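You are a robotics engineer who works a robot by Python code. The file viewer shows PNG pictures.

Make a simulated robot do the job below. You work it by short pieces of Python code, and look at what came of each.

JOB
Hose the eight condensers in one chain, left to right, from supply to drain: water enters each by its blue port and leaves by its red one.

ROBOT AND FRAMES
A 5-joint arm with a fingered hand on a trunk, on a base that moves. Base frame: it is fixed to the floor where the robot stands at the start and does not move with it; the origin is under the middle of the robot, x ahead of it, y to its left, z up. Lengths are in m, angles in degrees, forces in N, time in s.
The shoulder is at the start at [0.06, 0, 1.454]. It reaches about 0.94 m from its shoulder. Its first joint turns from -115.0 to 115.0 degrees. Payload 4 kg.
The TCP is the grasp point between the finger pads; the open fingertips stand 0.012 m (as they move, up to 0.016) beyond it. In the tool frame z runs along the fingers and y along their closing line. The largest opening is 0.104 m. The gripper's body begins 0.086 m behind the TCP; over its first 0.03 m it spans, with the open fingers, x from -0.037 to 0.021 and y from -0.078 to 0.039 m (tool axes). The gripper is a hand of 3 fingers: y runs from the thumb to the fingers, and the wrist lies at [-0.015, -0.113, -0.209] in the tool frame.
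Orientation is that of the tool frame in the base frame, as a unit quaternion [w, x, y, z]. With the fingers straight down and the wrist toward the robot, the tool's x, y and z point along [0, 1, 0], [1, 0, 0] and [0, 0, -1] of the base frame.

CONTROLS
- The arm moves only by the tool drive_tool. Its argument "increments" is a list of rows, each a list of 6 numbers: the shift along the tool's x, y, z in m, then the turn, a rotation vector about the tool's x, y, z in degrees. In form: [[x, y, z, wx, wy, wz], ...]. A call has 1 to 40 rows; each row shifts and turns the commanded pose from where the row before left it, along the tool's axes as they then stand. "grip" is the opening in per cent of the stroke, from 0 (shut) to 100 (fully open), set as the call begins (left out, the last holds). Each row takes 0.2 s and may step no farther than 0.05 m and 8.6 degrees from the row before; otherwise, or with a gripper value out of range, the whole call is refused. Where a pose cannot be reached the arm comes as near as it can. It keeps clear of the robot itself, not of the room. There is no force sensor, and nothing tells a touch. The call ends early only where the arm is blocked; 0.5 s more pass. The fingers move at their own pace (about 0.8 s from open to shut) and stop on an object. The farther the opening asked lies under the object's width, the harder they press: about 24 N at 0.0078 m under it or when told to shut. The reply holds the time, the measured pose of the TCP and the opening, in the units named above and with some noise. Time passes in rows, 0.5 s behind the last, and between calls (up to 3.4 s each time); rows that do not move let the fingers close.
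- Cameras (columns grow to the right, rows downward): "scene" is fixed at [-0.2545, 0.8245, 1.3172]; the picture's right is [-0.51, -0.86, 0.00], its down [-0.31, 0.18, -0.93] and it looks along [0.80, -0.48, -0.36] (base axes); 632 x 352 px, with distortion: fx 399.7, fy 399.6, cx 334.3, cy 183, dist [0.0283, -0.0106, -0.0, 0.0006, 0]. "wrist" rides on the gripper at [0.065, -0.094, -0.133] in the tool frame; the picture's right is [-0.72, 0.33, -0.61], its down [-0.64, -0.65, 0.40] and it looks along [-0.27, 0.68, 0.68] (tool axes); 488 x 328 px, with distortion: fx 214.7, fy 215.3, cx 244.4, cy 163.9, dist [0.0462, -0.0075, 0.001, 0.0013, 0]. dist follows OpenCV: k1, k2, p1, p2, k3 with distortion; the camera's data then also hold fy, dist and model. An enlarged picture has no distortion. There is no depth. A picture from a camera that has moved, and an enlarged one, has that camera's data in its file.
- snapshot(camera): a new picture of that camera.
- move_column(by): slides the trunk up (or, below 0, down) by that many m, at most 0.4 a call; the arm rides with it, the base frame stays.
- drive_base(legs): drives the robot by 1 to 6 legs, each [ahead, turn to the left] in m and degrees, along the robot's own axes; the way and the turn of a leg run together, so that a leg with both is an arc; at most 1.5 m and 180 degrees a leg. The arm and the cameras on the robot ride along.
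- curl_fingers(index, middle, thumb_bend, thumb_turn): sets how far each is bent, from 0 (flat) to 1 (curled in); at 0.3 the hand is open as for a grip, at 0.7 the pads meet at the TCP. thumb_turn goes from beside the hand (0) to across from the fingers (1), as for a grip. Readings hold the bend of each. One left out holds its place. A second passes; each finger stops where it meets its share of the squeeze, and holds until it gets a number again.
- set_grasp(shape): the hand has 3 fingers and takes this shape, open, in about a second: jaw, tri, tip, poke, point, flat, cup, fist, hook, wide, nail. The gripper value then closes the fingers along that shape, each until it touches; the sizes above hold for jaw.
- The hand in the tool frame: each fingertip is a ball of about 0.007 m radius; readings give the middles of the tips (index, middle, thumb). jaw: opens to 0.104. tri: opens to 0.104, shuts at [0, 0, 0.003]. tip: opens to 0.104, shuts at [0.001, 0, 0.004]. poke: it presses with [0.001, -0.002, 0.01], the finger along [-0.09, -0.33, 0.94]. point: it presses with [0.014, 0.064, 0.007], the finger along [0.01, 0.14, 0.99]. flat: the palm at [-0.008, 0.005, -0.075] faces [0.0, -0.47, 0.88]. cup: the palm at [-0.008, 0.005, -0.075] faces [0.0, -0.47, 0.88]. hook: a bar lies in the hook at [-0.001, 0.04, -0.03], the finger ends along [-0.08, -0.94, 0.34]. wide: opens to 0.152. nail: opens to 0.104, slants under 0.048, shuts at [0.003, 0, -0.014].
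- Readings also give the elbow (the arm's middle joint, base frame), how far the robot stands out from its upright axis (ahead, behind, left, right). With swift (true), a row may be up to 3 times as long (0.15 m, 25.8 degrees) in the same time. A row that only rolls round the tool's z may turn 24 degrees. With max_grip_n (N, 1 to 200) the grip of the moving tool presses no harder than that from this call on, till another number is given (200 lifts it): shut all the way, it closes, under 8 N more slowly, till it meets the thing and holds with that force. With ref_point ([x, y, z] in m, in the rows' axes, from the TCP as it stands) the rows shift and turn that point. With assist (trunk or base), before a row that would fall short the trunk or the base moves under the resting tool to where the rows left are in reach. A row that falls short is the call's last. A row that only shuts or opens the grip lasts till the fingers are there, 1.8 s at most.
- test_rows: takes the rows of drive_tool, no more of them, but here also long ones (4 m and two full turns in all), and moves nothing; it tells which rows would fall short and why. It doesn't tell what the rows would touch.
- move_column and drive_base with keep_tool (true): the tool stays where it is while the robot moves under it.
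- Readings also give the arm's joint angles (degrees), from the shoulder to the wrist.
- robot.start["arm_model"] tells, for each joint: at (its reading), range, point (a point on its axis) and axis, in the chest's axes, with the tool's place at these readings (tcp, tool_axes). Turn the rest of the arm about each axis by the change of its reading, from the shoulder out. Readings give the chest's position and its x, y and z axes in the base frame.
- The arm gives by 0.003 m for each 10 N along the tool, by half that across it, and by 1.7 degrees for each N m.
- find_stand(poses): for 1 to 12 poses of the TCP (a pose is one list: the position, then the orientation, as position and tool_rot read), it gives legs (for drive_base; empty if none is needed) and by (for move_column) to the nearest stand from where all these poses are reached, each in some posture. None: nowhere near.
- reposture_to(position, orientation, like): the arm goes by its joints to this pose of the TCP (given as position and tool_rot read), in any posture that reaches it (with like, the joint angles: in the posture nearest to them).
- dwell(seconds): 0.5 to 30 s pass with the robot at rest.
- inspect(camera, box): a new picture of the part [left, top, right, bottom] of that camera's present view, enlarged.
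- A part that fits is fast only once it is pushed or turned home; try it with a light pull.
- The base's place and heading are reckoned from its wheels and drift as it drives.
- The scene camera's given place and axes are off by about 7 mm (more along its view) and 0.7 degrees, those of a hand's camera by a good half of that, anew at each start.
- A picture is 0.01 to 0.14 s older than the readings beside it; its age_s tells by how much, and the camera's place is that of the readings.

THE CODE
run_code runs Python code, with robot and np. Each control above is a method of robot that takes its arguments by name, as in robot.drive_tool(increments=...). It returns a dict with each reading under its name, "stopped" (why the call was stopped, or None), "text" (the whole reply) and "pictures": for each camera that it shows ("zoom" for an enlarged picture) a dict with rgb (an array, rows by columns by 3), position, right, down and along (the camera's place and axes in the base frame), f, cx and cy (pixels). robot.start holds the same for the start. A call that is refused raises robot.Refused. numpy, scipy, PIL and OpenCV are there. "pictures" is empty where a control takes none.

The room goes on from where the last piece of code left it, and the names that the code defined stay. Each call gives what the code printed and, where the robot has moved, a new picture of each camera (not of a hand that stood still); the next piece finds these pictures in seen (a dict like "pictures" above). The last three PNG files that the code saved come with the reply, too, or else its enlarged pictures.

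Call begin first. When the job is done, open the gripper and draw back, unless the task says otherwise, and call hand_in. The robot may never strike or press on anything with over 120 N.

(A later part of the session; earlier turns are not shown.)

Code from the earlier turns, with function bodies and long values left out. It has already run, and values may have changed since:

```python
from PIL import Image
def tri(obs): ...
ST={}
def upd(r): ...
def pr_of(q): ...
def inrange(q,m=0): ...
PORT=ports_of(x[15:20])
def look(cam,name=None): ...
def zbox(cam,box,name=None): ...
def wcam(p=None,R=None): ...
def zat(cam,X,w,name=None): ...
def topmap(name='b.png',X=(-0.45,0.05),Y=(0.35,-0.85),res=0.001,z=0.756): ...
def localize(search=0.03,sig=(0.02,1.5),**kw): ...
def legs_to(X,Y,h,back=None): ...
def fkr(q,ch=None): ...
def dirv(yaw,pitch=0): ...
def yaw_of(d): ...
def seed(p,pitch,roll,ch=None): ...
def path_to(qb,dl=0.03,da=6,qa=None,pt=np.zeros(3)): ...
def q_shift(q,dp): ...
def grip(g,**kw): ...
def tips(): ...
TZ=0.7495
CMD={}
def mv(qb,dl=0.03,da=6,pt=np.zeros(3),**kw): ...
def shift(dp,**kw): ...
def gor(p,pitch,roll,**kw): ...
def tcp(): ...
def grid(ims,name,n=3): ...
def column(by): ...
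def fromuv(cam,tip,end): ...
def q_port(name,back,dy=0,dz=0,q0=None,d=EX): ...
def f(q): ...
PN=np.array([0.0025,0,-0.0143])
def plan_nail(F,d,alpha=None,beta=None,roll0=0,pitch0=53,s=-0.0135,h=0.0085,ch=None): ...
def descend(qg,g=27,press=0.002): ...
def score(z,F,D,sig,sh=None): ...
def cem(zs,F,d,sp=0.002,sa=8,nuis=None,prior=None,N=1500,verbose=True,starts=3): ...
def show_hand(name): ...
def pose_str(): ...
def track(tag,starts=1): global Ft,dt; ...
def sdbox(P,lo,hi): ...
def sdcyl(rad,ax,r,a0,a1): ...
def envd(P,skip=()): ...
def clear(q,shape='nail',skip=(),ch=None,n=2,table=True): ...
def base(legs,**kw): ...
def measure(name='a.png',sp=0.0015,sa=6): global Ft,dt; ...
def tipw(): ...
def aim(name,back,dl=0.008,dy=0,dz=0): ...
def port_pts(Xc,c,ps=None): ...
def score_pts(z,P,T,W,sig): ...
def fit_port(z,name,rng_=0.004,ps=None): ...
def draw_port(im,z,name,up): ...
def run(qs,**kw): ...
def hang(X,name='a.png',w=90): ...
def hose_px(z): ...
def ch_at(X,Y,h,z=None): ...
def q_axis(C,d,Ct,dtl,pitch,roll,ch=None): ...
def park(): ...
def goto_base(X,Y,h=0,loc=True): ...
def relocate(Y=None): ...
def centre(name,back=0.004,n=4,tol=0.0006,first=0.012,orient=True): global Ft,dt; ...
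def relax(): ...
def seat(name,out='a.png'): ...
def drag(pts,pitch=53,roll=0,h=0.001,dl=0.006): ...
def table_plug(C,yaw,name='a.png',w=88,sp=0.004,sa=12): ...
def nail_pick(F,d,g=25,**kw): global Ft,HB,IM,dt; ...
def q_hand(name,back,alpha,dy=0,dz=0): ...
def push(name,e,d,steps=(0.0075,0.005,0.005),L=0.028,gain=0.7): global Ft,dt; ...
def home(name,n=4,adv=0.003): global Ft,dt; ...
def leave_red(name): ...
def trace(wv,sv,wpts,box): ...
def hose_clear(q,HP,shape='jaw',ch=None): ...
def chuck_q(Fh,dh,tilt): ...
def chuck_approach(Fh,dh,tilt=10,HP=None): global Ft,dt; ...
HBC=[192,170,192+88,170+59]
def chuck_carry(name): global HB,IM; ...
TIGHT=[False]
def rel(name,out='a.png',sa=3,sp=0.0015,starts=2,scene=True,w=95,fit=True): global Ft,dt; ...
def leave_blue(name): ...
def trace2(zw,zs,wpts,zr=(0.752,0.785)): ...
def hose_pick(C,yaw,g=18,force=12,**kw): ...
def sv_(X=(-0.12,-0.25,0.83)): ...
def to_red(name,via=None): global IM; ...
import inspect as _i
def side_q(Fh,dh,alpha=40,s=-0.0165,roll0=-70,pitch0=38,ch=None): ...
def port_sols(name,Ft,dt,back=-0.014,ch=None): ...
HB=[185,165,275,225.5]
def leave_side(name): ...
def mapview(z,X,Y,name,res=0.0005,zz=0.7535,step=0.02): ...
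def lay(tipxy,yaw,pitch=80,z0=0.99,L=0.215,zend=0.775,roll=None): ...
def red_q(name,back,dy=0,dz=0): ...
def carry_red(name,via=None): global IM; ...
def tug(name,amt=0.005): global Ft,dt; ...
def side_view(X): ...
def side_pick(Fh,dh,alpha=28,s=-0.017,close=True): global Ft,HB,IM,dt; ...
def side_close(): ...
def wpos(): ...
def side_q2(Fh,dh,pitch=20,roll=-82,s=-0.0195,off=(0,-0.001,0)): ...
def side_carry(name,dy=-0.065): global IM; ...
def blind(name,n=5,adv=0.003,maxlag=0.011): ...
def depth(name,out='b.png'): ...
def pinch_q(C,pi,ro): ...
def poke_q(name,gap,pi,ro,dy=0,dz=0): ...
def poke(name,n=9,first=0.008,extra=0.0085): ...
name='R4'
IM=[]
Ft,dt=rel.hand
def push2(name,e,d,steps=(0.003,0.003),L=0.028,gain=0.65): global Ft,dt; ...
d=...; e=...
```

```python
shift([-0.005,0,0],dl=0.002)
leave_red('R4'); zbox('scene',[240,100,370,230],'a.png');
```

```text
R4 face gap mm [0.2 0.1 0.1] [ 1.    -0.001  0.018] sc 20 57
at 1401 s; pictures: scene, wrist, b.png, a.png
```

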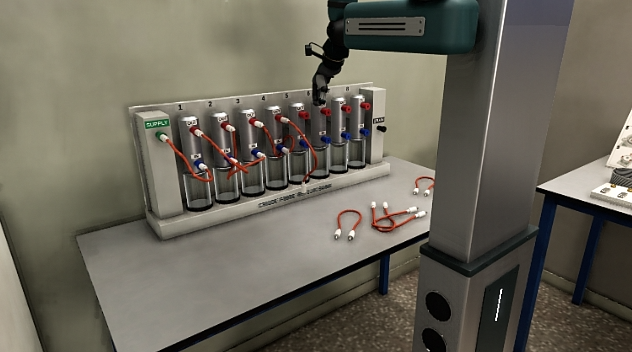

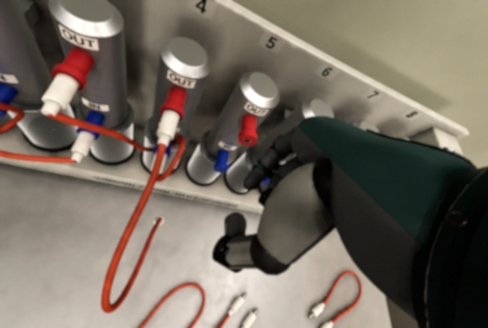

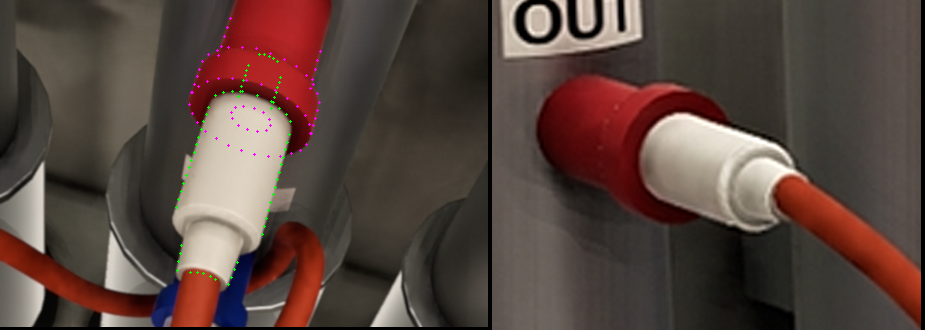

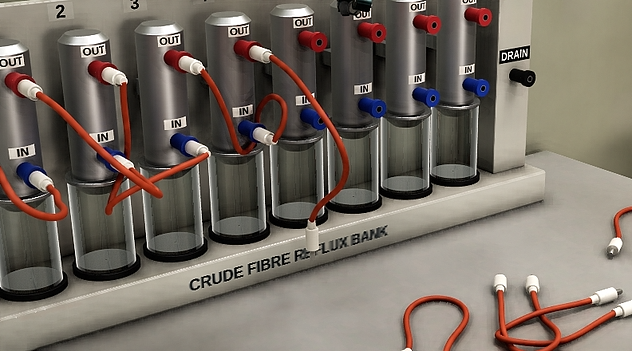

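```python
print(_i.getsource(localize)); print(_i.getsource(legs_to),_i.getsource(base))
gor([-0.14,-0.40,1.2],62,20,dl=0.02); park(); print(tcp()[0])
goto_base(-0.63,-0.65)
```

```text
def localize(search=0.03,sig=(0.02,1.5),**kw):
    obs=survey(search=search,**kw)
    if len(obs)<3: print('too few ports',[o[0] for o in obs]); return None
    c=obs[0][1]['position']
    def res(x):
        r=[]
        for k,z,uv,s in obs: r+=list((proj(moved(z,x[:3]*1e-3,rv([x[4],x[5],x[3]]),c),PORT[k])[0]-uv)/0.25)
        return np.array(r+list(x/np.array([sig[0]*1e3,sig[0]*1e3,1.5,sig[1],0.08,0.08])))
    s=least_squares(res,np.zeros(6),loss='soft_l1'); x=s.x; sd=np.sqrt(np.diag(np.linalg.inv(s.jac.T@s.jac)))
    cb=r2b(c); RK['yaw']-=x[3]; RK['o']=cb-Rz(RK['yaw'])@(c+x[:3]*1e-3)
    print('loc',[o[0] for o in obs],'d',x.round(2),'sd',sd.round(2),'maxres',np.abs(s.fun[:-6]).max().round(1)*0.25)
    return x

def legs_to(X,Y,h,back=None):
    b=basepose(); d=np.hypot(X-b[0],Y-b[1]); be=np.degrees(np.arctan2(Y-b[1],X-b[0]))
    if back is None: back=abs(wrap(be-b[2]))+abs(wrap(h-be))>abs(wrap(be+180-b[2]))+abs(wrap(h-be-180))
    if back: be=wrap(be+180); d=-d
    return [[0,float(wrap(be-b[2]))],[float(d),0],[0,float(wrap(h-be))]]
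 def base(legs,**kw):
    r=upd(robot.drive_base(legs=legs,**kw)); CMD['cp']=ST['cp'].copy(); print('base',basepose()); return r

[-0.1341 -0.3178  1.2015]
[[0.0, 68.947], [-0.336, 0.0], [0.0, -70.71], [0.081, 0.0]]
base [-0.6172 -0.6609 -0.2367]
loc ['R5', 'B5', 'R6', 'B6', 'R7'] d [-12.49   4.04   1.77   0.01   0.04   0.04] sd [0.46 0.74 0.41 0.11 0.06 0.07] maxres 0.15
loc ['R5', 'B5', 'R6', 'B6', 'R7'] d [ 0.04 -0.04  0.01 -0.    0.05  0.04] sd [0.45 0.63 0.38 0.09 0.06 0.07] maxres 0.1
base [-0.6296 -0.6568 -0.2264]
at 1416 s; pictures: scene, wrist, 1740_zoom.png, 1741_zoom.png
```

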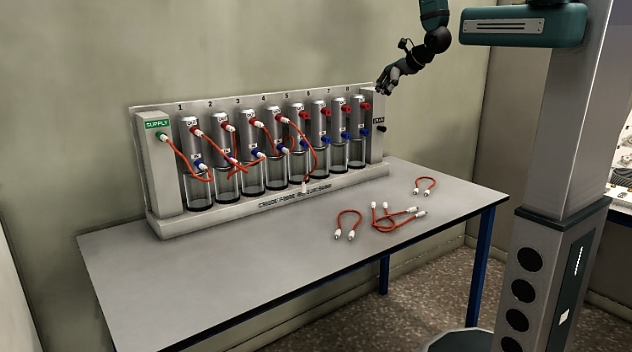

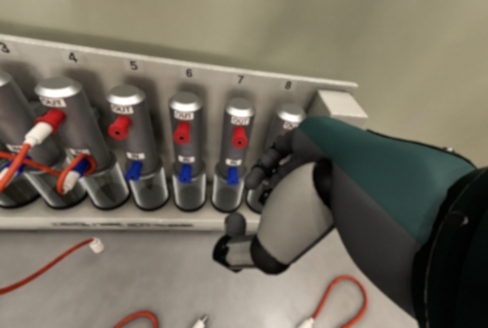

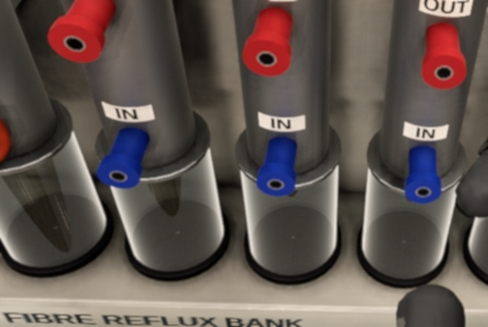

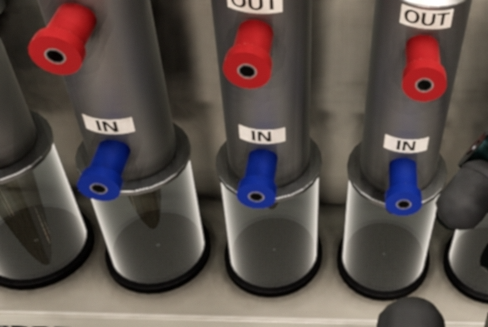

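```python
X,e=tri([(look('scene'),(303,187)),(look('wrist'),(97,246))]); print(X,e)
gor([-0.14,-0.48,1.02],50,10,dl=0.02,da=9); column(-0.12)
gor([X[0]-0.03,X[1]-0.11,0.87],50,10,dl=0.02,da=9); upd(robot.dwell(seconds=0.5)); Fh,dh=hang(X)
wv=look('wrist'); sv=zbox('scene',[250,100,370,210],'b.png')
```

```text
[-0.072 -0.304  0.83 ] [0.0029008820940583757, 0.0029008820940584863]
score 57.5 shift [ 0.  -0.2]
centre [-0.0727 -0.3026  0.8276] d [-0.0091  0.0043 -0.9999]
at 1423 s; pictures: scene, wrist, a.png, b.png
```

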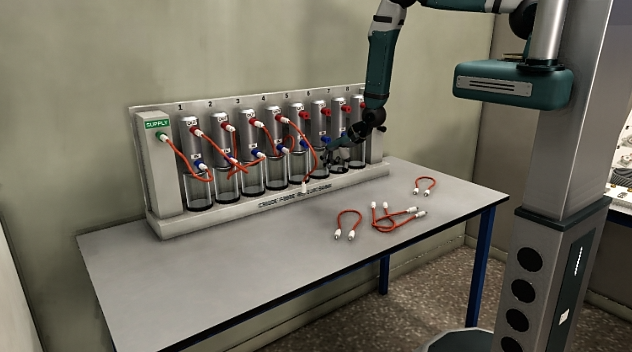

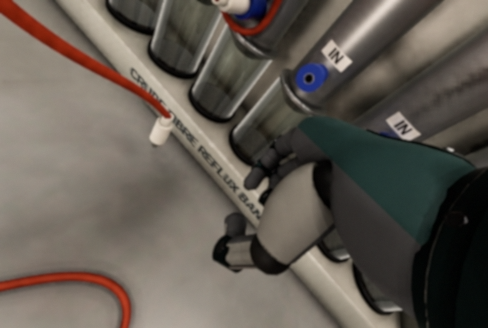

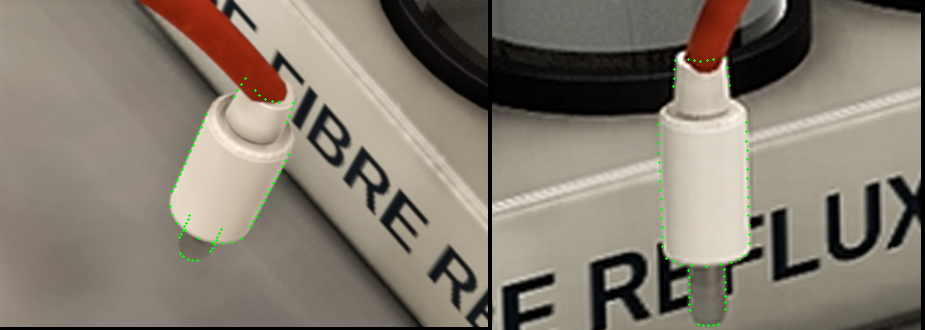

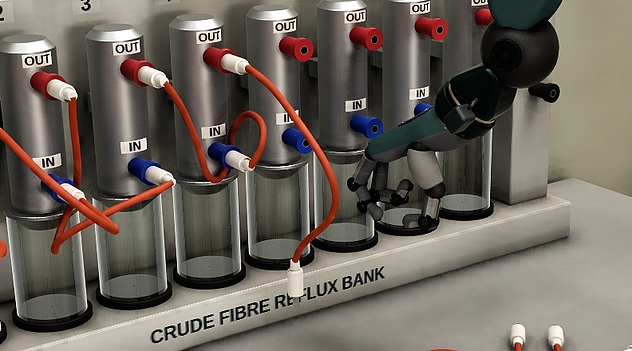

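```python
HP=trace(wv,sv,[(166,115),(150,101),(120,82),(80,58),(40,33),(5,12)],(290,170,345,265)); print(HP.round(3))
HP=np.vstack([HP,[[-0.185,-0.285,0.97],[-0.15,-0.28,1.015],[-0.09,-0.277,1.043],[-0.04,-0.277,1.049]]])
L4=np.array([[-0.04,-0.277,0.949],[-0.035,-0.30,0.965],[-0.02,-0.315,0.99],[0.005,-0.31,0.995],[0.015,-0.295,0.96]])
for tilt in (10,16,22):
    qg=chuck_q(Fh,dh,tilt); print(tilt,qg.round(),np.round(pr_of(qg)),clear(qg,'jaw'),hose_clear(qg,HP),hose_clear(qg,L4))
    p,R=fkr(qg); qq=[q for q in port_sols('B5',R.T@(Fh-p),R.T@dh) if inrange(q)]; print([(q.round(),np.round(pr_of(q)),clear(q,'jaw',n=3),hose_clear(q,L4)) for q in qq])
```

```text
[[-0.076 -0.302  0.855]
 [-0.101 -0.301  0.88 ]
 [-0.123 -0.293  0.896]
 [-0.142 -0.284  0.908]
 [-0.156 -0.278  0.917]
 [-0.167 -0.277  0.926]]
10 [-33.  82.  82. -26.  14.] [48. 14.] [(12, 'pB4', 10), (36, 'B5', 5)] (-5, 18) (14, 10)
[(array([ -31.,   73.,  100.,  -54., -116.]), array([  30., -116.]), [(8, 'B5', 20), (37, 'c5', 20), (54, 'pB4', 28)], (36, 26)), (array([ -28.,  111.,   59., -113.,  -31.]), array([-33., -31.]), [(8, 'B5', 20), (36, 'c5', 24), (54, 'table', 17)], (41, 25))]
16 [-33.  83.  83. -29.  23.] [46. 23.] [(24, 'pB4', 10), (33, 'B5', 5)] (-4, 18) (21, 10)
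[(array([ -31.,   71.,  100.,  -49., -110.]), array([  33., -110.]), [(7, 'B5', 24), (36, 'c5', 24), (52, 'pB4', 28)], (34, 26)), (array([ -27.,  114.,   54., -114.,  -19.]), array([-36., -19.]), [(7, 'B5', 24), (35, 'c5', 24), (41, 'table', 17)], (44, 23))]
22 [-33.  83.  84. -32.  32.] [45. 32.] [(35, 'B5', 5), (37, 'pB4', 10)] (-2, 18) (31, 10)
[(array([ -31.,   70.,  100.,  -45., -102.]), array([  35., -102.]), [(6, 'B5', 24), (35, 'c5', 24), (50, 'pB4', 28)], (31, 28)), (array([ -27.,  117.,   49., -114.,   -8.]), array([-38.,  -8.]), [(6, 'B5', 24), (33, 'table', 17), (34, 'c5', 24)], (44, 23))]
at 1423 s; pictures: none, as the robot has not moved
```

```python
F2,d2=chuck_approach(Fh,dh,16,HP); zat('scene',F2+[0,0,0.07],130,'a.png');
```

```text
clear [(24, 'pB4', 10), (33, 'B5', 5)] [(33, 'B5', 5), (49, 'base', 24)] [(74, 'B6', 5), (83, 'B5', 10)] (-4, 18)
score 58.2 shift [1.1 0.2]
centre [-0.074  -0.3032  0.8268] d [ 0.0038  0.0058 -1.    ]
servo err [ 0.6 -1.2  1.3]
score 54.5 shift [ 0.2 -0.2]
centre [-0.0728 -0.3026  0.8277] d [-0.0108  0.0093 -0.9999]
in tool [1.5 0.9 0.8] [-0.2579 -0.0792  0.9629]
at 1434 s; pictures: scene, wrist, b.png, a.png
```

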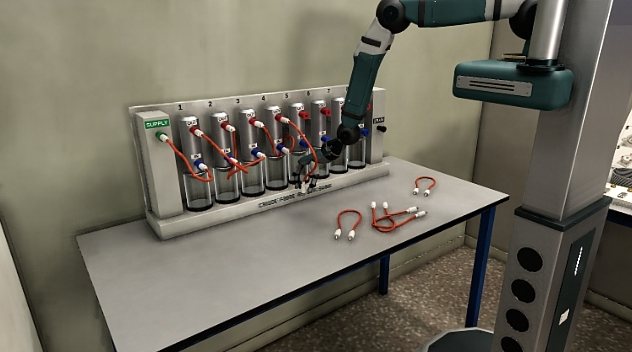

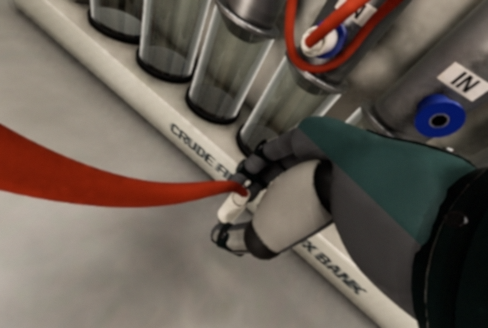

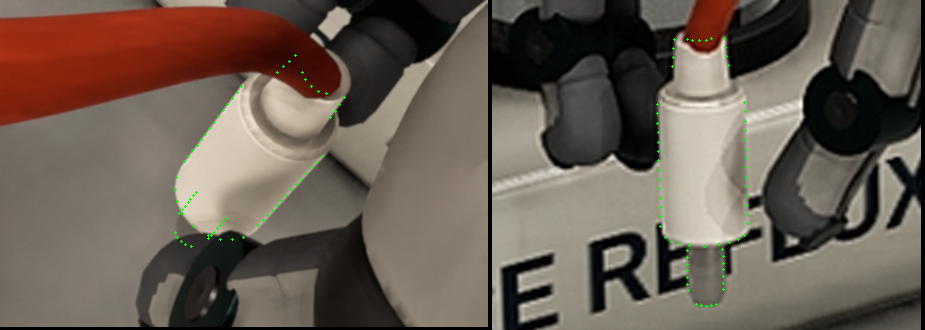

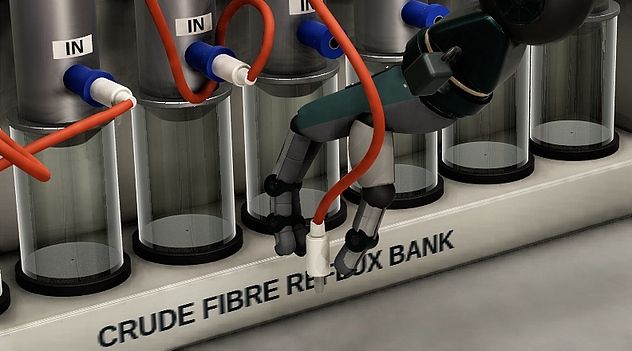

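```python
def chuck_carry2(name):
    global HB,IM
    grip(0,max_grip_n=14); HB=HBC; upd(robot.dwell(seconds=0.5)); measure('b.png',sa=8); IM=[]
    q=q_port(name,0.035,q0=seed(PORT[name]-[0.06,0,0],25,-115)); assert inrange(q,1),q
    qa=q_shift(CMD['q'],[-0.015,-0.02,0.005]); qs=path_to(qa,dl=0.006,qa=CMD['q'])+path_to(q,dl=0.007,da=3.5,qa=qa,pt=Ft); c=min(clear(x,'jaw')[0] for x in qs)
    print(q.round(),len(qs),c,'final',clear(q_port(name,-0.014,q0=q),'jaw',n=3)); assert c[0]>5
    run(qs); upd(robot.dwell(seconds=0.5)); measure('b.png'); print('gap',ST['gap']); zat('scene',PORT[name]+[-0.08,0.03,0],130,'a.png')
chuck_carry2('B5')
```

```text
score 38.9 shift [-0. -0.]
C [-0.7  1.2  7.5] tip [-5.8  0.3 34.5] d [-0.184 -0.036  0.982]
[ -34.   75.  108.  -69. -105.] 43 (33, 'pB4', 10) final [(8, 'B5', 24), (37, 'c5', 24), (53, 'pB4', 28)]
score 35.5 shift [ 0.1 -0.6]
C [0.  1.6 6.8] tip [-4.9 -0.3 33.8] d [-0.179 -0.069  0.981]
gap 0.0041
at 1446 s; pictures: scene, wrist, b.png, a.png
```

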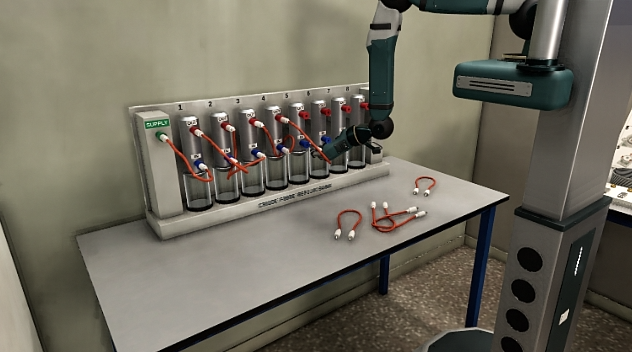

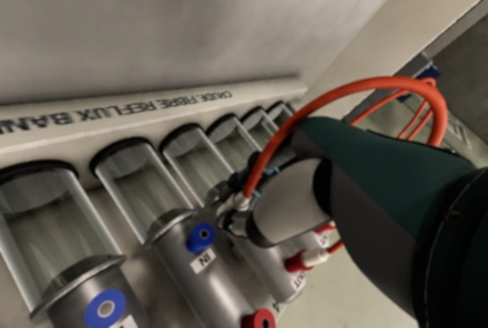

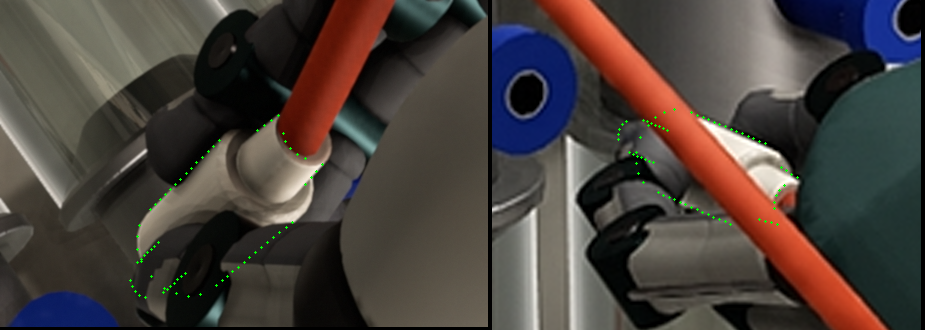

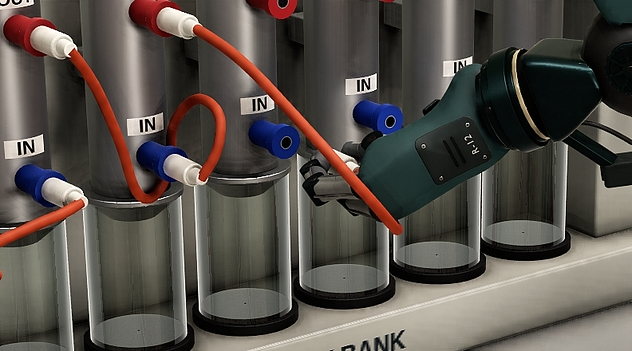

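```python
name='B5'; TIGHT[0]=True
e,d=centre(name,tol=0.0008,n=5)
```

```text
tip-port [-11.1  -2.4  -2. ] yaw -3.5 pitch 1.0 | shift [ 0.1 -0.3 -2.2] sc 18/32 | hand tip [-4.9 -1.1 33.3] d [-0.18 -0.08  0.98] gap 0.0041 | X -44.7 lag [0.3 2.3 1.2]
tip-port [-4.6 -0.5  1.3] yaw -0.4 pitch -0.4 | shift [ 0.2 -0.7 -1.3] sc 19/42 | hand tip [-4.7 -0.4 33.6] d [-0.17 -0.08  0.98] gap 0.0041 | X -38.5 lag [-0.4  1.6  2.7]
tip-port [-3.2  0.3 -0. ] yaw 0.1 pitch 0.1 | shift [ 0.6 -1.5 -1.8] sc 17/42 | hand tip [-5.  -1.  33.4] d [-0.19 -0.08  0.98] gap 0.0041 | X -36.9 lag [0.1 2.6 1.9]
at 1450 s; pictures: scene, wrist, a.png
```

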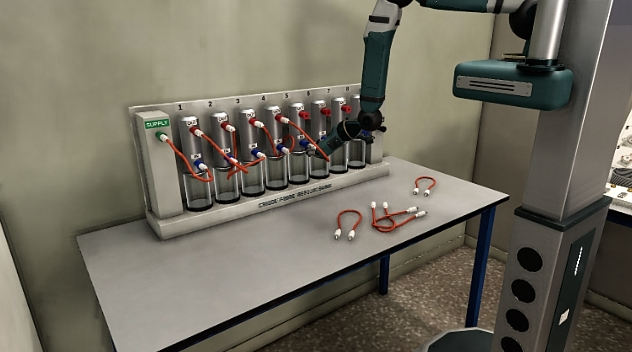

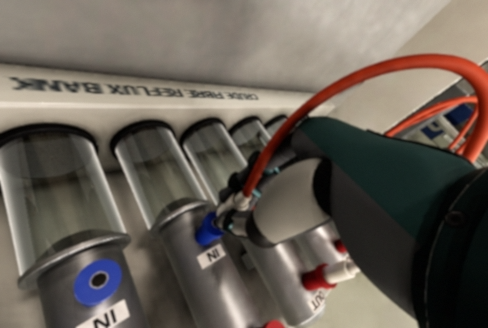

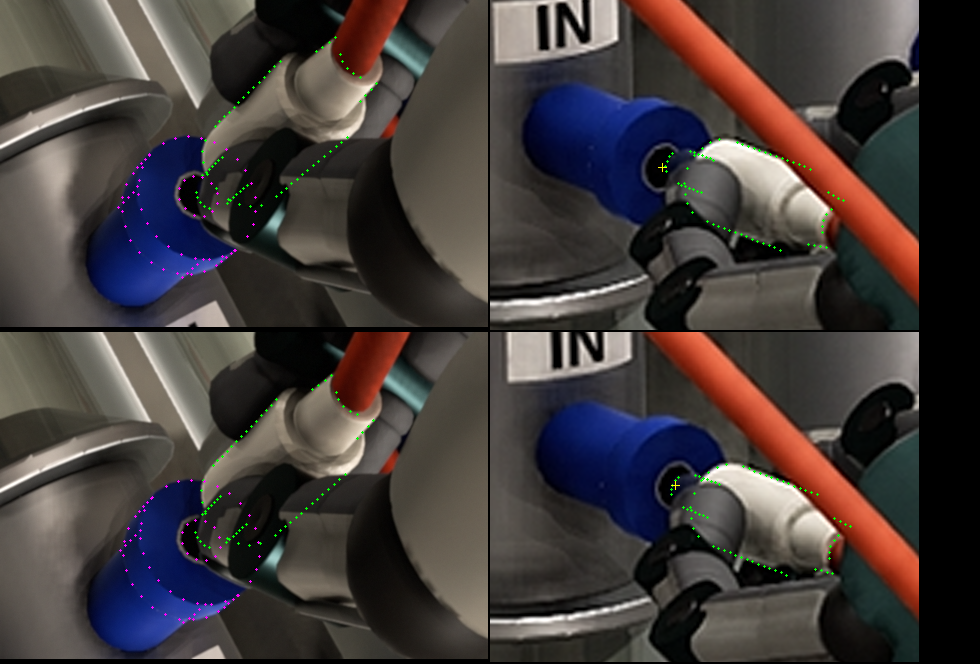

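```python
e,d=push(name,e,d,steps=(0.0075,0.004,0.004),gain=0.4)
if push.ok: e,d=home(name,n=5)
```

```text
tip-port [ 3.6 -0.2 -0.2] yaw -0.1 pitch 0.4 | shift [ 0.1 -0.5 -1.3] sc 15/41 | hand tip [-5.3 -0.8 33.6] d [-0.19 -0.08  0.98] gap 0.0041 | X -30.4 lag [0.3 1.8 1.2]
tip-port [ 7.5  0.2 -0.3] yaw -0.7 pitch -0.2 | shift [ 0.3 -1.2 -2. ] sc 13/37 | hand tip [-4.4 -0.7 33.3] d [-0.18 -0.08  0.98] gap 0.0041 | X -26.0 lag [0.1 3.  2.4]
tip-port [ 8.4  0.2 -0.2] yaw -1.6 pitch -0.8 | shift [-0.1 -0.4 -1.6] sc 13/36 | hand tip [-4.2 -0.4 33.3] d [-0.17 -0.09  0.98] gap 0.0041 | X -25.0 lag [-2.3  2.8  2.9]
tip-port [ 9.4 -0.  -0.6] yaw -1.9 pitch -0.3 | shift [-0.  -0.5 -1.5] sc 14/38 | hand tip [-4.2 -0.6 32.9] d [-0.17 -0.09  0.98] gap 0.0042 | X -23.6 lag [-3.3  3.6  1.8]
tip-port [12.  -0.3 -0.6] yaw -1.2 pitch -0.0 | shift [ 0.3 -0.8 -0.7] sc 9/35 | hand tip [-4.4  0.1 32.1] d [-0.18 -0.09  0.98] gap 0.004 | X -20.2 lag [-3.   3.2  0.7]
tip-port [13.3 -0.2 -0.6] yaw -1.3 pitch -0.2 | shift [ 0.1 -0.6 -1.1] sc 10/36 | hand tip [-4.2 -0.5 32. ] d [-0.18 -0.08  0.98] gap 0.0041 | X -18.8 lag [-4.   4.   0.8]
tip-port [13.9 -0.3 -0.4] yaw -1.0 pitch -0.1 | shift [ 0.1 -0.9 -2. ] sc 12/40 | hand tip [-4.3 -0.5 31.7] d [-0.18 -0.08  0.98] gap 0.0045 | X -18.1 lag [-5.6  3.2  0.8]
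at 1457 s; pictures: scene, wrist, a.png
```

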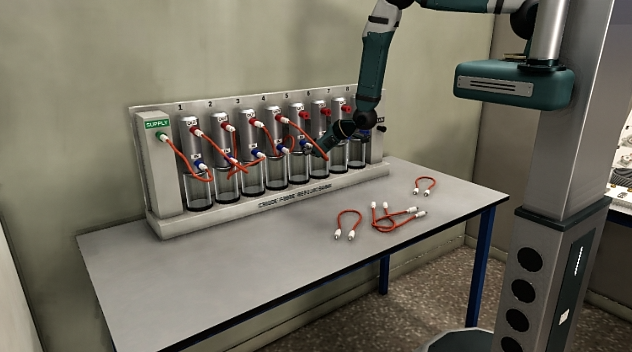

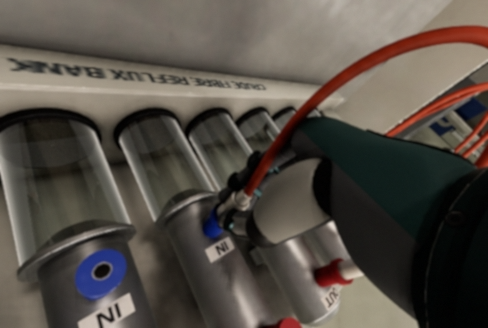

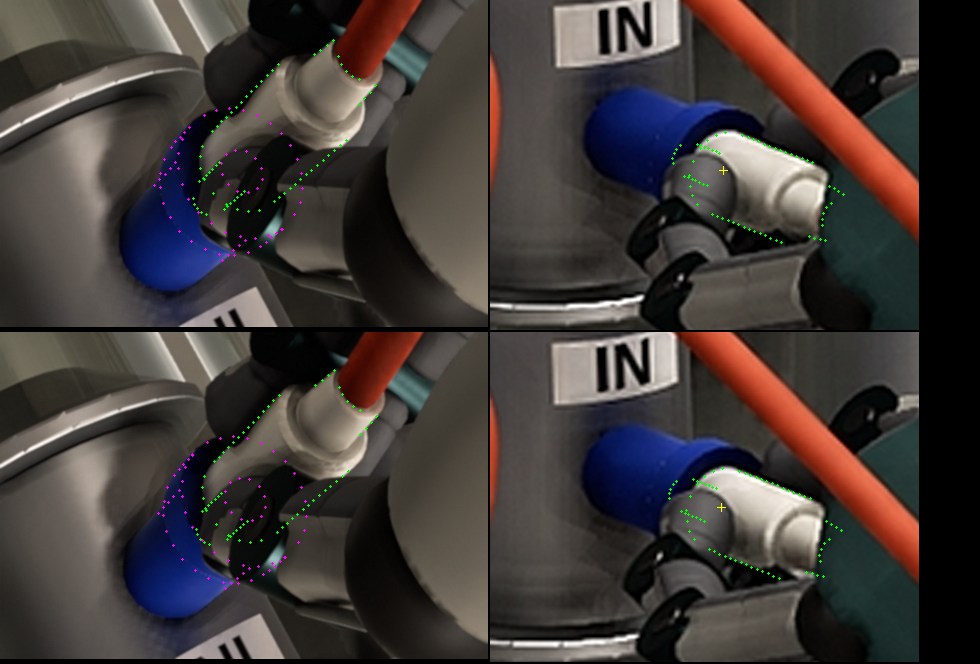

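```python
leave_blue(name); seat('R4',None)
```

```text
B5 face gap mm [ 0.3 -0.2  0.2] [ 1.    -0.011  0.015] sc 16 49
R4 face gap mm [ 7.  -3.6 -1.6] [0.999 0.036 0.036] sc 5 30
at 1468 s; pictures: scene, wrist, a.png, b.png
```

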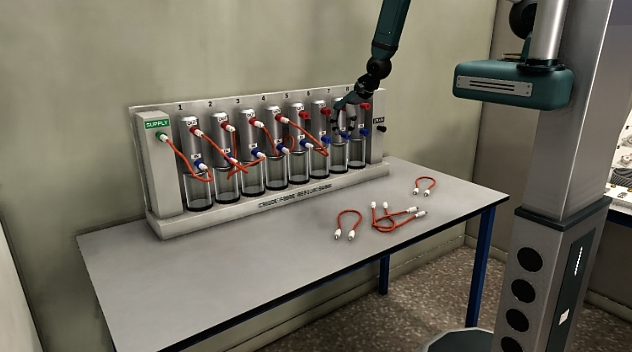

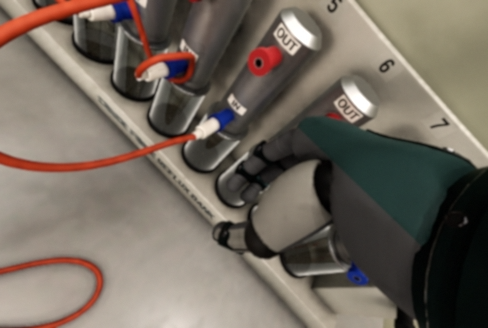

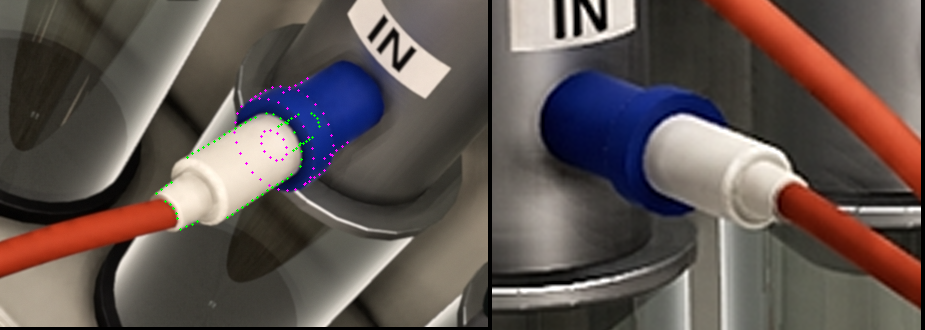

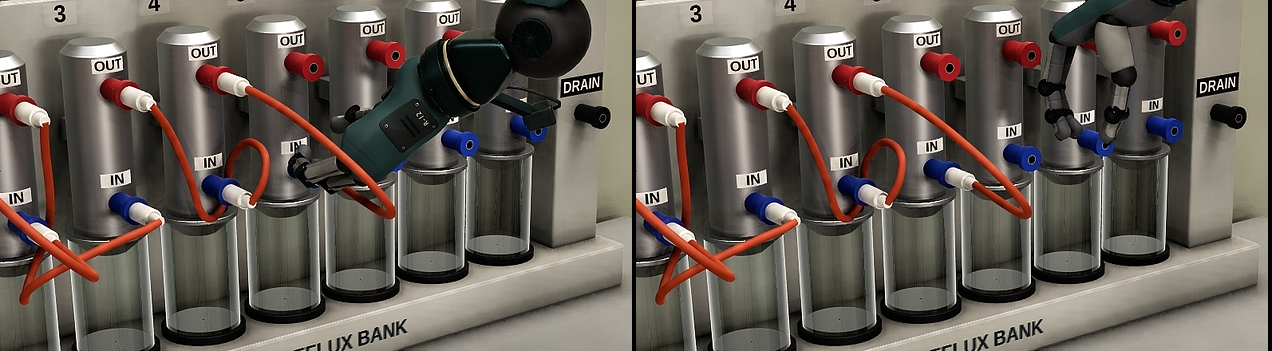

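```python
gor([-0.27,-0.48,0.98],55,12,dl=0.02); upd(robot.set_grasp(shape='nail'))
gor([-0.29,-0.37,0.84],55,5,dl=0.02,grip=20)
z=zat('wrist',np.array([-0.28,-0.31,0.755]),220,'a.png'); mapview(z,(-0.36,-0.16),(-0.22,-0.44),'b.png',zz=0.755);
```

```text
at 1474 s; pictures: scene, wrist, a.png, b.png
```

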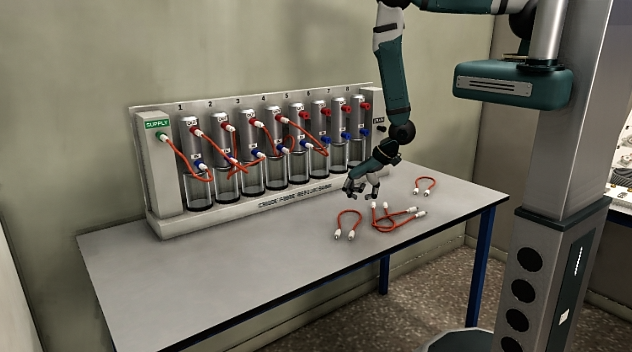

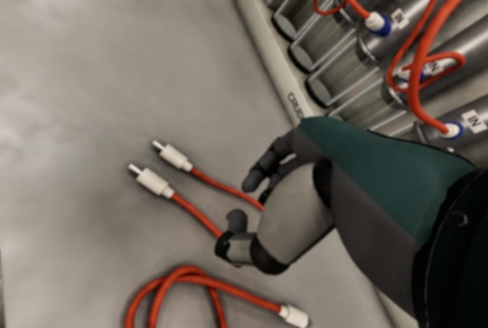

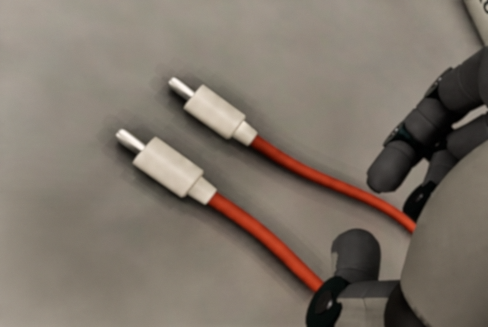

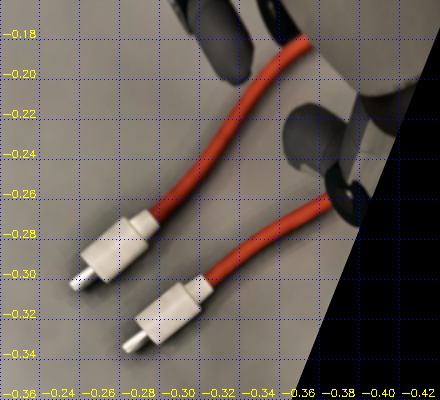

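```python
upd(robot.set_grasp(shape='jaw'))
drag([(-0.266,-0.331),(-0.238,-0.305)])
gor([-0.29,-0.37,0.84],55,5,dl=0.02); upd(robot.set_grasp(shape='nail')); grip(25)
z=zat('wrist',np.array([-0.28,-0.31,0.755]),220,'a.png'); mapview(z,(-0.36,-0.16),(-0.22,-0.44),'b.png',zz=0.755);
```

```text
at 1488 s; pictures: scene, wrist, a.png, b.png
```

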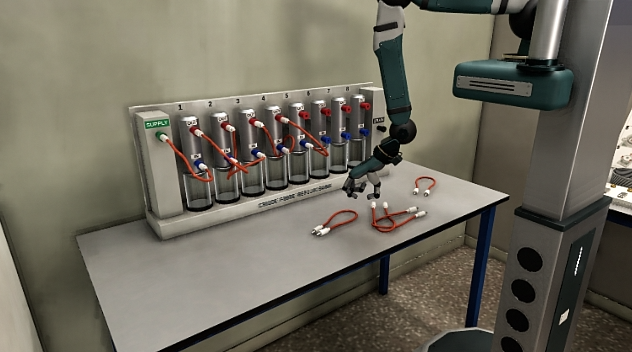

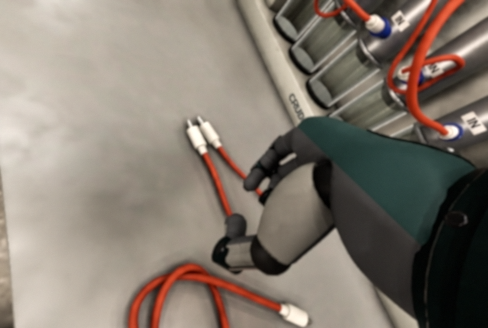

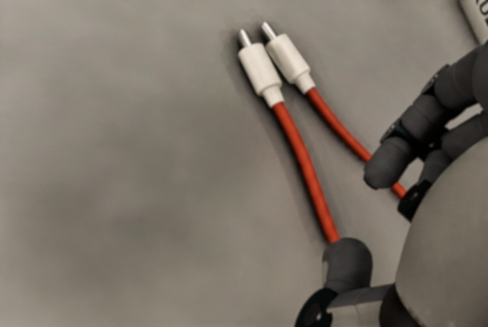

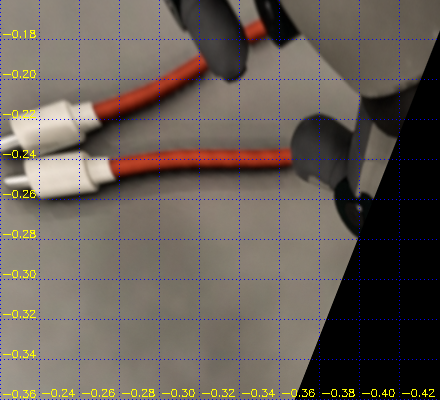

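```python
gor([-0.22,-0.52,0.86],55,25,dl=0.02)
z=look('wrist'); m1=mapview(z,(-0.38,-0.12),(-0.22,-0.56),None,zz=0.7535); Image.fromarray(m1).save('a.png')
gor([-0.28,-0.52,0.98],55,25,dl=0.02); topmap('b.png',Y=(-0.15,-0.95));
```

```text
Traceback (most recent call last):
  File "code187", line 3, in <module>
    gor([-0.28,-0.52,0.98],55,25,dl=0.02); topmap('b.png',Y=(-0.15,-0.95));
    ~~~^^^^^^^^^^^^^^^^^^^^^^^^^^^^^^^^^^
  File "code28", line 24, in gor
    q,e=ik_ppr(np.array(p,float),pitch,roll,CH()); assert e<1e-4,'unreachable'; return mv(q,**kw)
                                                                                       ~~^^^^^^^^
  File "code28", line 19, in mv
    def mv(qb,dl=0.03,da=6,pt=np.zeros(3),**kw): return run(path_to(qb,dl,da,qa=CMD['q'],pt=pt),**kw)
                                                            ~~~~~~~^^^^^^^^^^^^^^^^^^^^^^^^^^^^
  File "code25", line 30, in path_to
    q,e=solve(f,q+(qb-qa)/n); assert e<0.05 and inrange(q),('path',t,q,e); qs.append(q)
                                     ^^^^^^^^^^^^^^^^^^^^^
AssertionError: ('path', np.float64(1.0), array([-20.301 ,  51.33  , 148.1923, -54.5165,  25.    ]), 1.1102230246251565e-13)
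at 1490 s; pictures: scene, wrist, a.png
```

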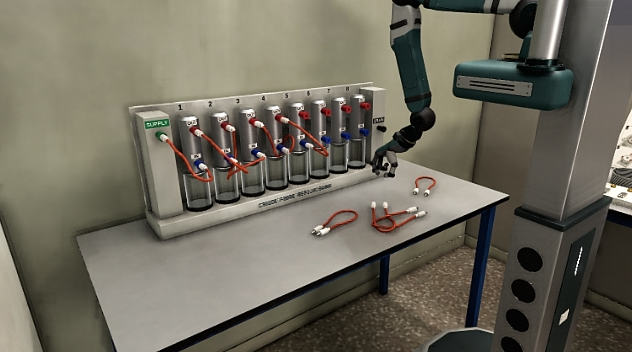

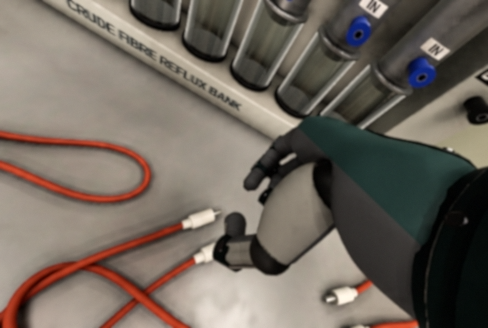

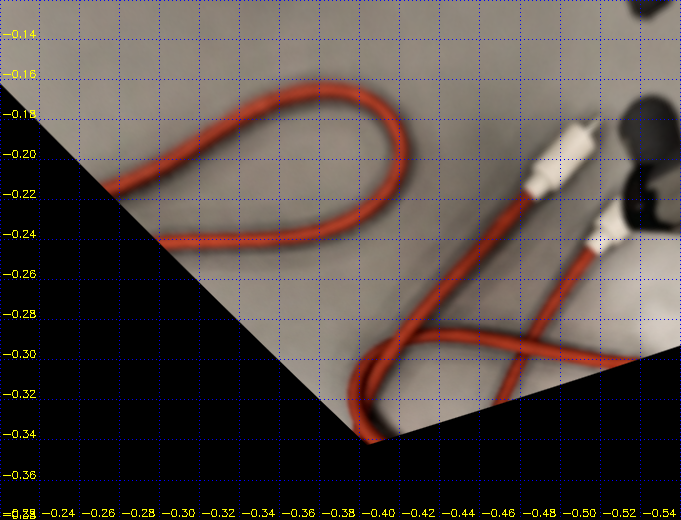

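```python
column(0.05)
gor([-0.22,-0.43,0.83],60,-5,dl=0.02)
hose_pick((-0.2195,-0.413),143,g=17,beta=13)
pi,ro=pr_of(CMD['q']); print(pi,ro)
gor([-0.25,-0.38,0.86],pi,ro,dl=0.01); gor([-0.30,-0.27,0.99],70,ro-20,dl=0.012); print(ST['gap'])
upd(robot.dwell(seconds=1.5)); print(ST['gap'],tcp()); zat('scene',np.array([-0.3,-0.27,0.88]),200,'a.png');
```

```text
{'err': 0.0, 'alpha': -10.1, 'beta': 13.0, 'sgn': 1, 'ok': True} [(161, 'pB5', 9), (166, 'base', 5)]
at grasp err [3.4 2.2 3.8] tips z [0.0099 0.0452 0.0152]
gap 0.0
64.34831795398594 -23.21293618101198
0.0
0.0 (array([-0.3005, -0.2659,  0.9963]), array([[-0.9625, -0.0447,  0.2678],
       [-0.1378,  0.9302, -0.3401],
       [-0.2339, -0.3643, -0.9014]]))
at 1510 s; pictures: scene, wrist, a.png
```

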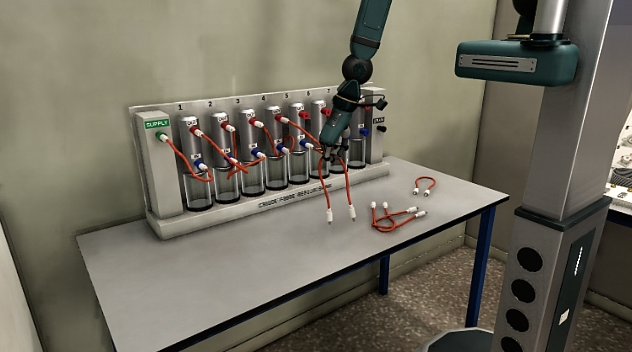

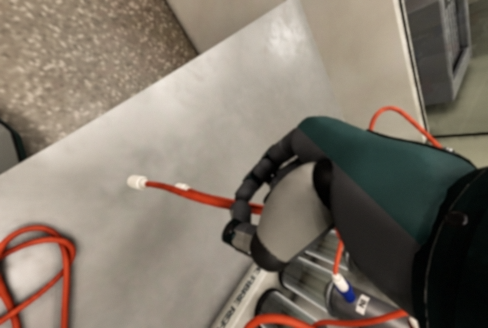

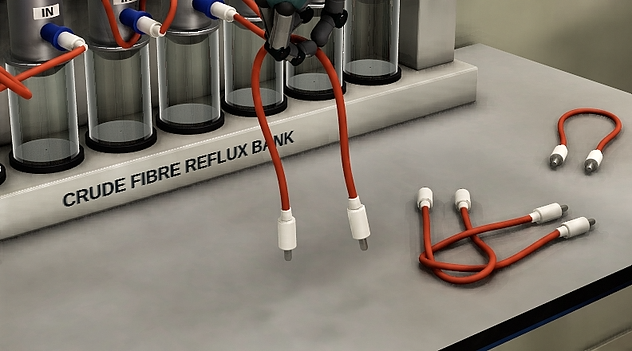

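```python
def lay2(tipxy,yaw,pitch=60,rolls=range(-120,-30,5),z0=0.99,zend=0.785):
    u=-dirv(yaw); P0=np.array([tipxy[0],tipxy[1],z0])
    def qat(P):
        c=[(abs(fkr(seed(P,pitch,r))[1][:,0]@u),r) for r in rolls]; return seed(P,pitch,min(c)[1])
    qs=[qat(P0)]
    for h,s in [(0.215,0.012),(0.19,0.05),(0.16,0.10),(0.12,0.145),(0.07,0.185),(zend-TZ,0.203)]:
        P=P0+u*s; P[2]=TZ+h; qs.append(qat(P))
    print([(q[4].round(),clear(q,n=1)[0],hose_clear(q,LP,'nail')[0]) for q in qs]); assert all(inrange(q,1) for q in qs) and min(hose_clear(q,LP,'nail')[0] for q in qs)>5
    mv(qs[0],dl=0.012,da=5); upd(robot.dwell(seconds=1.5))
    for q in qs[1:]: mv(q,dl=0.01,da=4)
    print(tcp()[0],tips()[:,2]-TZ,clear(CMD['q']))
LP=np.array([[-0.04,-0.277,1.049],[-0.11,-0.28,1.035],[-0.17,-0.29,1.0],[-0.19,-0.315,0.965],[-0.16,-0.345,0.945],[-0.10,-0.365,0.945],[-0.04,-0.369,0.949]])
lay2((-0.28,-0.19),120)
zat('scene',np.array([-0.25,-0.28,0.77]),170,'a.png');
```

```text
[(np.float64(-65.0), (231, 'pR3', 22), 113), (np.float64(-65.0), (213, 'table', 25), 101), (np.float64(-65.0), (188, 'table', 25), 67), (np.float64(-70.0), (156, 'table', 25), 37), (np.float64(-75.0), (115, 'table', 25), 37), (np.float64(-80.0), (63, 'table', 25), 39), (np.float64(-80.0), (29, 'table', 25), 48)]
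[-0.1786 -0.361   0.792 ] [0.0482 0.091  0.0562] [(29, 'table', 25), (165, 'base', 22)]
at 1523 s; pictures: scene, wrist, a.png
```

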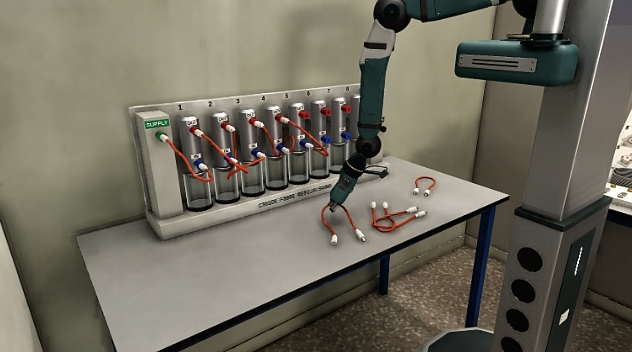

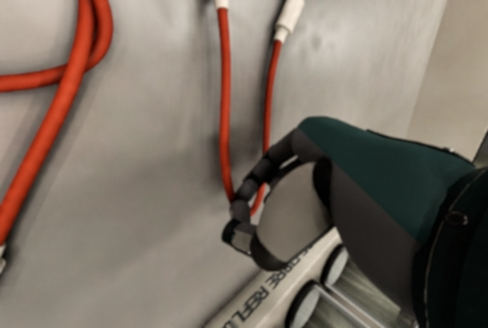

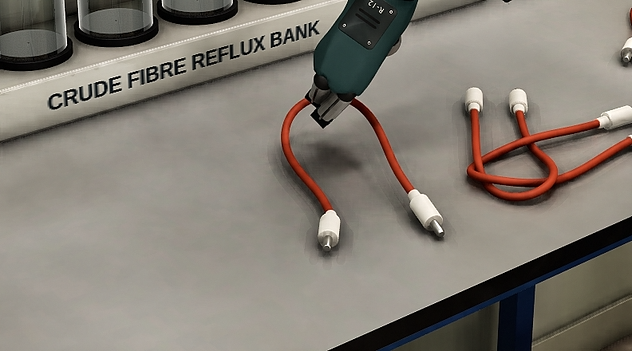

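```python
p,R=tcp(); C=p+R@PN; C[2]=0.785
for pi,ro in [(62,-60),(64,-42)]:
    q=pinch_q(C,pi,ro); print(yaw_of(fkr(q)[1][:,0]),clear(q),hose_clear(q,LP,'nail')); mv(q,dl=0.005,da=2.5)
upd(robot.dwell(seconds=0.5)); topmap('b.png',Y=(-0.1,-0.65));
```

```text
-173.37175272698136 [(23, 'table', 25), (155, 'pB5', 16)] (36, 16)
167.65835557732248 [(24, 'table', 24), (143, 'pB5', 16)] (27, 16)
at 1530 s; pictures: scene, wrist, b.png
```

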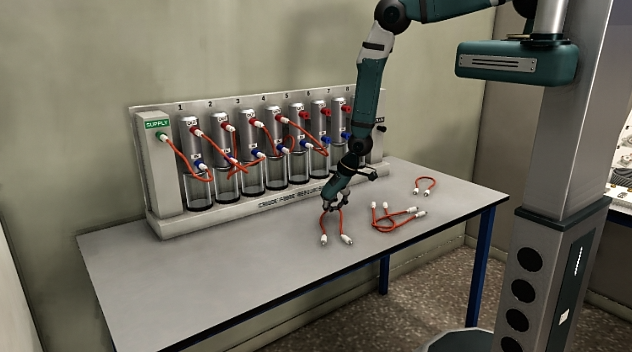

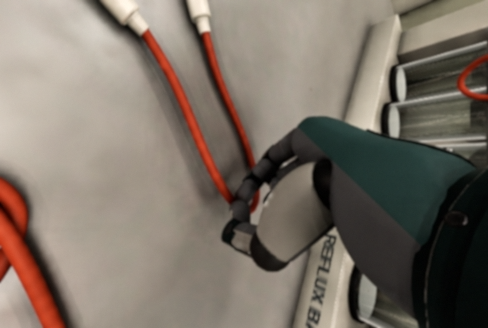

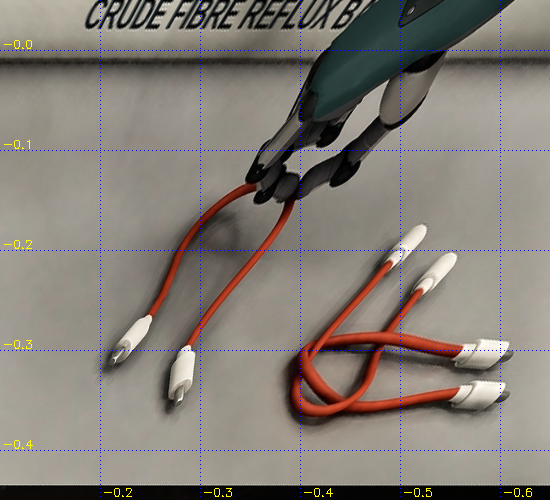

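```python
C=np.array([-0.155,-0.425,0.778]); q=pinch_q(C,62,-35); print(clear(q),hose_clear(q,LP,'nail')); mv(q,dl=0.005,da=2.5)
shift([0,0,-0.008],dl=0.004); grip(24); shift([-0.01,-0.01,0.06],dl=0.012)
gor([-0.27,-0.38,0.84],55,5,dl=0.02,grip=25); topmap('b.png',Y=(-0.1,-0.65));
```

```text
[(18, 'table', 24), (106, 'pB5', 9)] (56, 9)
at 1539 s; pictures: scene, wrist, b.png
```

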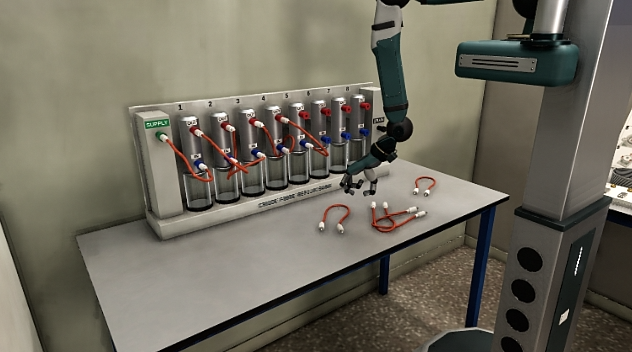

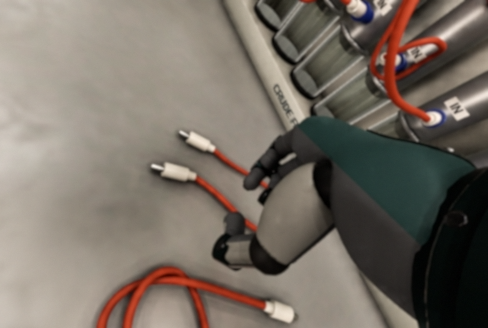

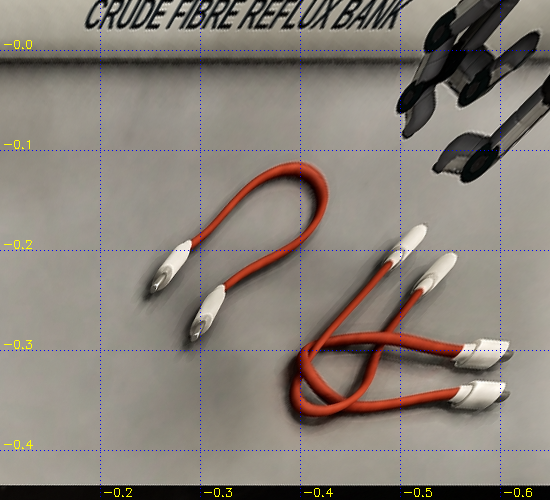

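```python
C,yw=fromuv(wcam(),(152,166),(195,177)); print(C,yw)
F,d,z=table_plug(C,yw)
def nail_pick2(F,d,alpha_to=14,g=25,s=-0.0165,**kw):
    global Ft,dt,HB,IM
    kw=kw or dict(beta=0); qg,inf=plan_nail(F,d,s=s,**kw); print(inf,clear(qg,table=False)); assert inf['ok'] and inf['err']<0.05
    descend(qg,g=g,press=0.0015); p,R=tcp(); Ft,dt=R.T@(F-p),R.T@d; grip(0,max_grip_n=8); HB=[185,160,275,220.5]; IM=[]
    if inf['alpha']<alpha_to-8:
        Cp=F+d*s; y0=yaw_of(d); qs=[]; off=fkr(CMD['q'])[0]-fkr(qg)[0]
        for dy in np.arange(2,60,2):
            d2=dirv(y0-dy); q2,i2=plan_nail(Cp-d2*s,d2,s=s,beta=0); qs.append(q_shift(q2,off))
            if i2['alpha']>=alpha_to: break
        run(qs); p,R=tcp(); Ft,dt=R.T@(Cp-d2*s-p),R.T@d2; print('turned',dy,i2); track('turned',starts=2)
    shift([0,0,0.012],dl=0.004); grip(0,max_grip_n=24); track('picked',starts=2)
nail_pick2(F,d); grid([table_plug.im]+IM,'a.png',3)
```

```text
[-0.265  -0.3073  0.7575] 152.0188704914986
plug centre [-0.2656 -0.3066  0.7578] yaw 153.0 score 32
{'err': 0.0, 'alpha': -12.4, 'beta': -0.0, 'sgn': 1, 'ok': True} [(211, 'pB4', 5), (223, 'base', 29)]
at grasp err [-1.2  1.2  0.5] tips z [0.0098 0.0429 0.0095]
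turned 36 {'err': 0.0, 'alpha': 14.5, 'beta': 0.0, 'sgn': 1, 'ok': True}
turned C [  4.3   0.2 -15. ] tip [31.1 -3.3 -9.9] d [ 0.974 -0.127  0.186] sc 31 gap 0.0115
picked C [  4.7  -0.6 -14.2] tip [ 32.   -2.6 -11. ] d [ 0.991 -0.071  0.116] sc 36 gap 0.0113
at 1553 s; pictures: scene, wrist, a.png
```

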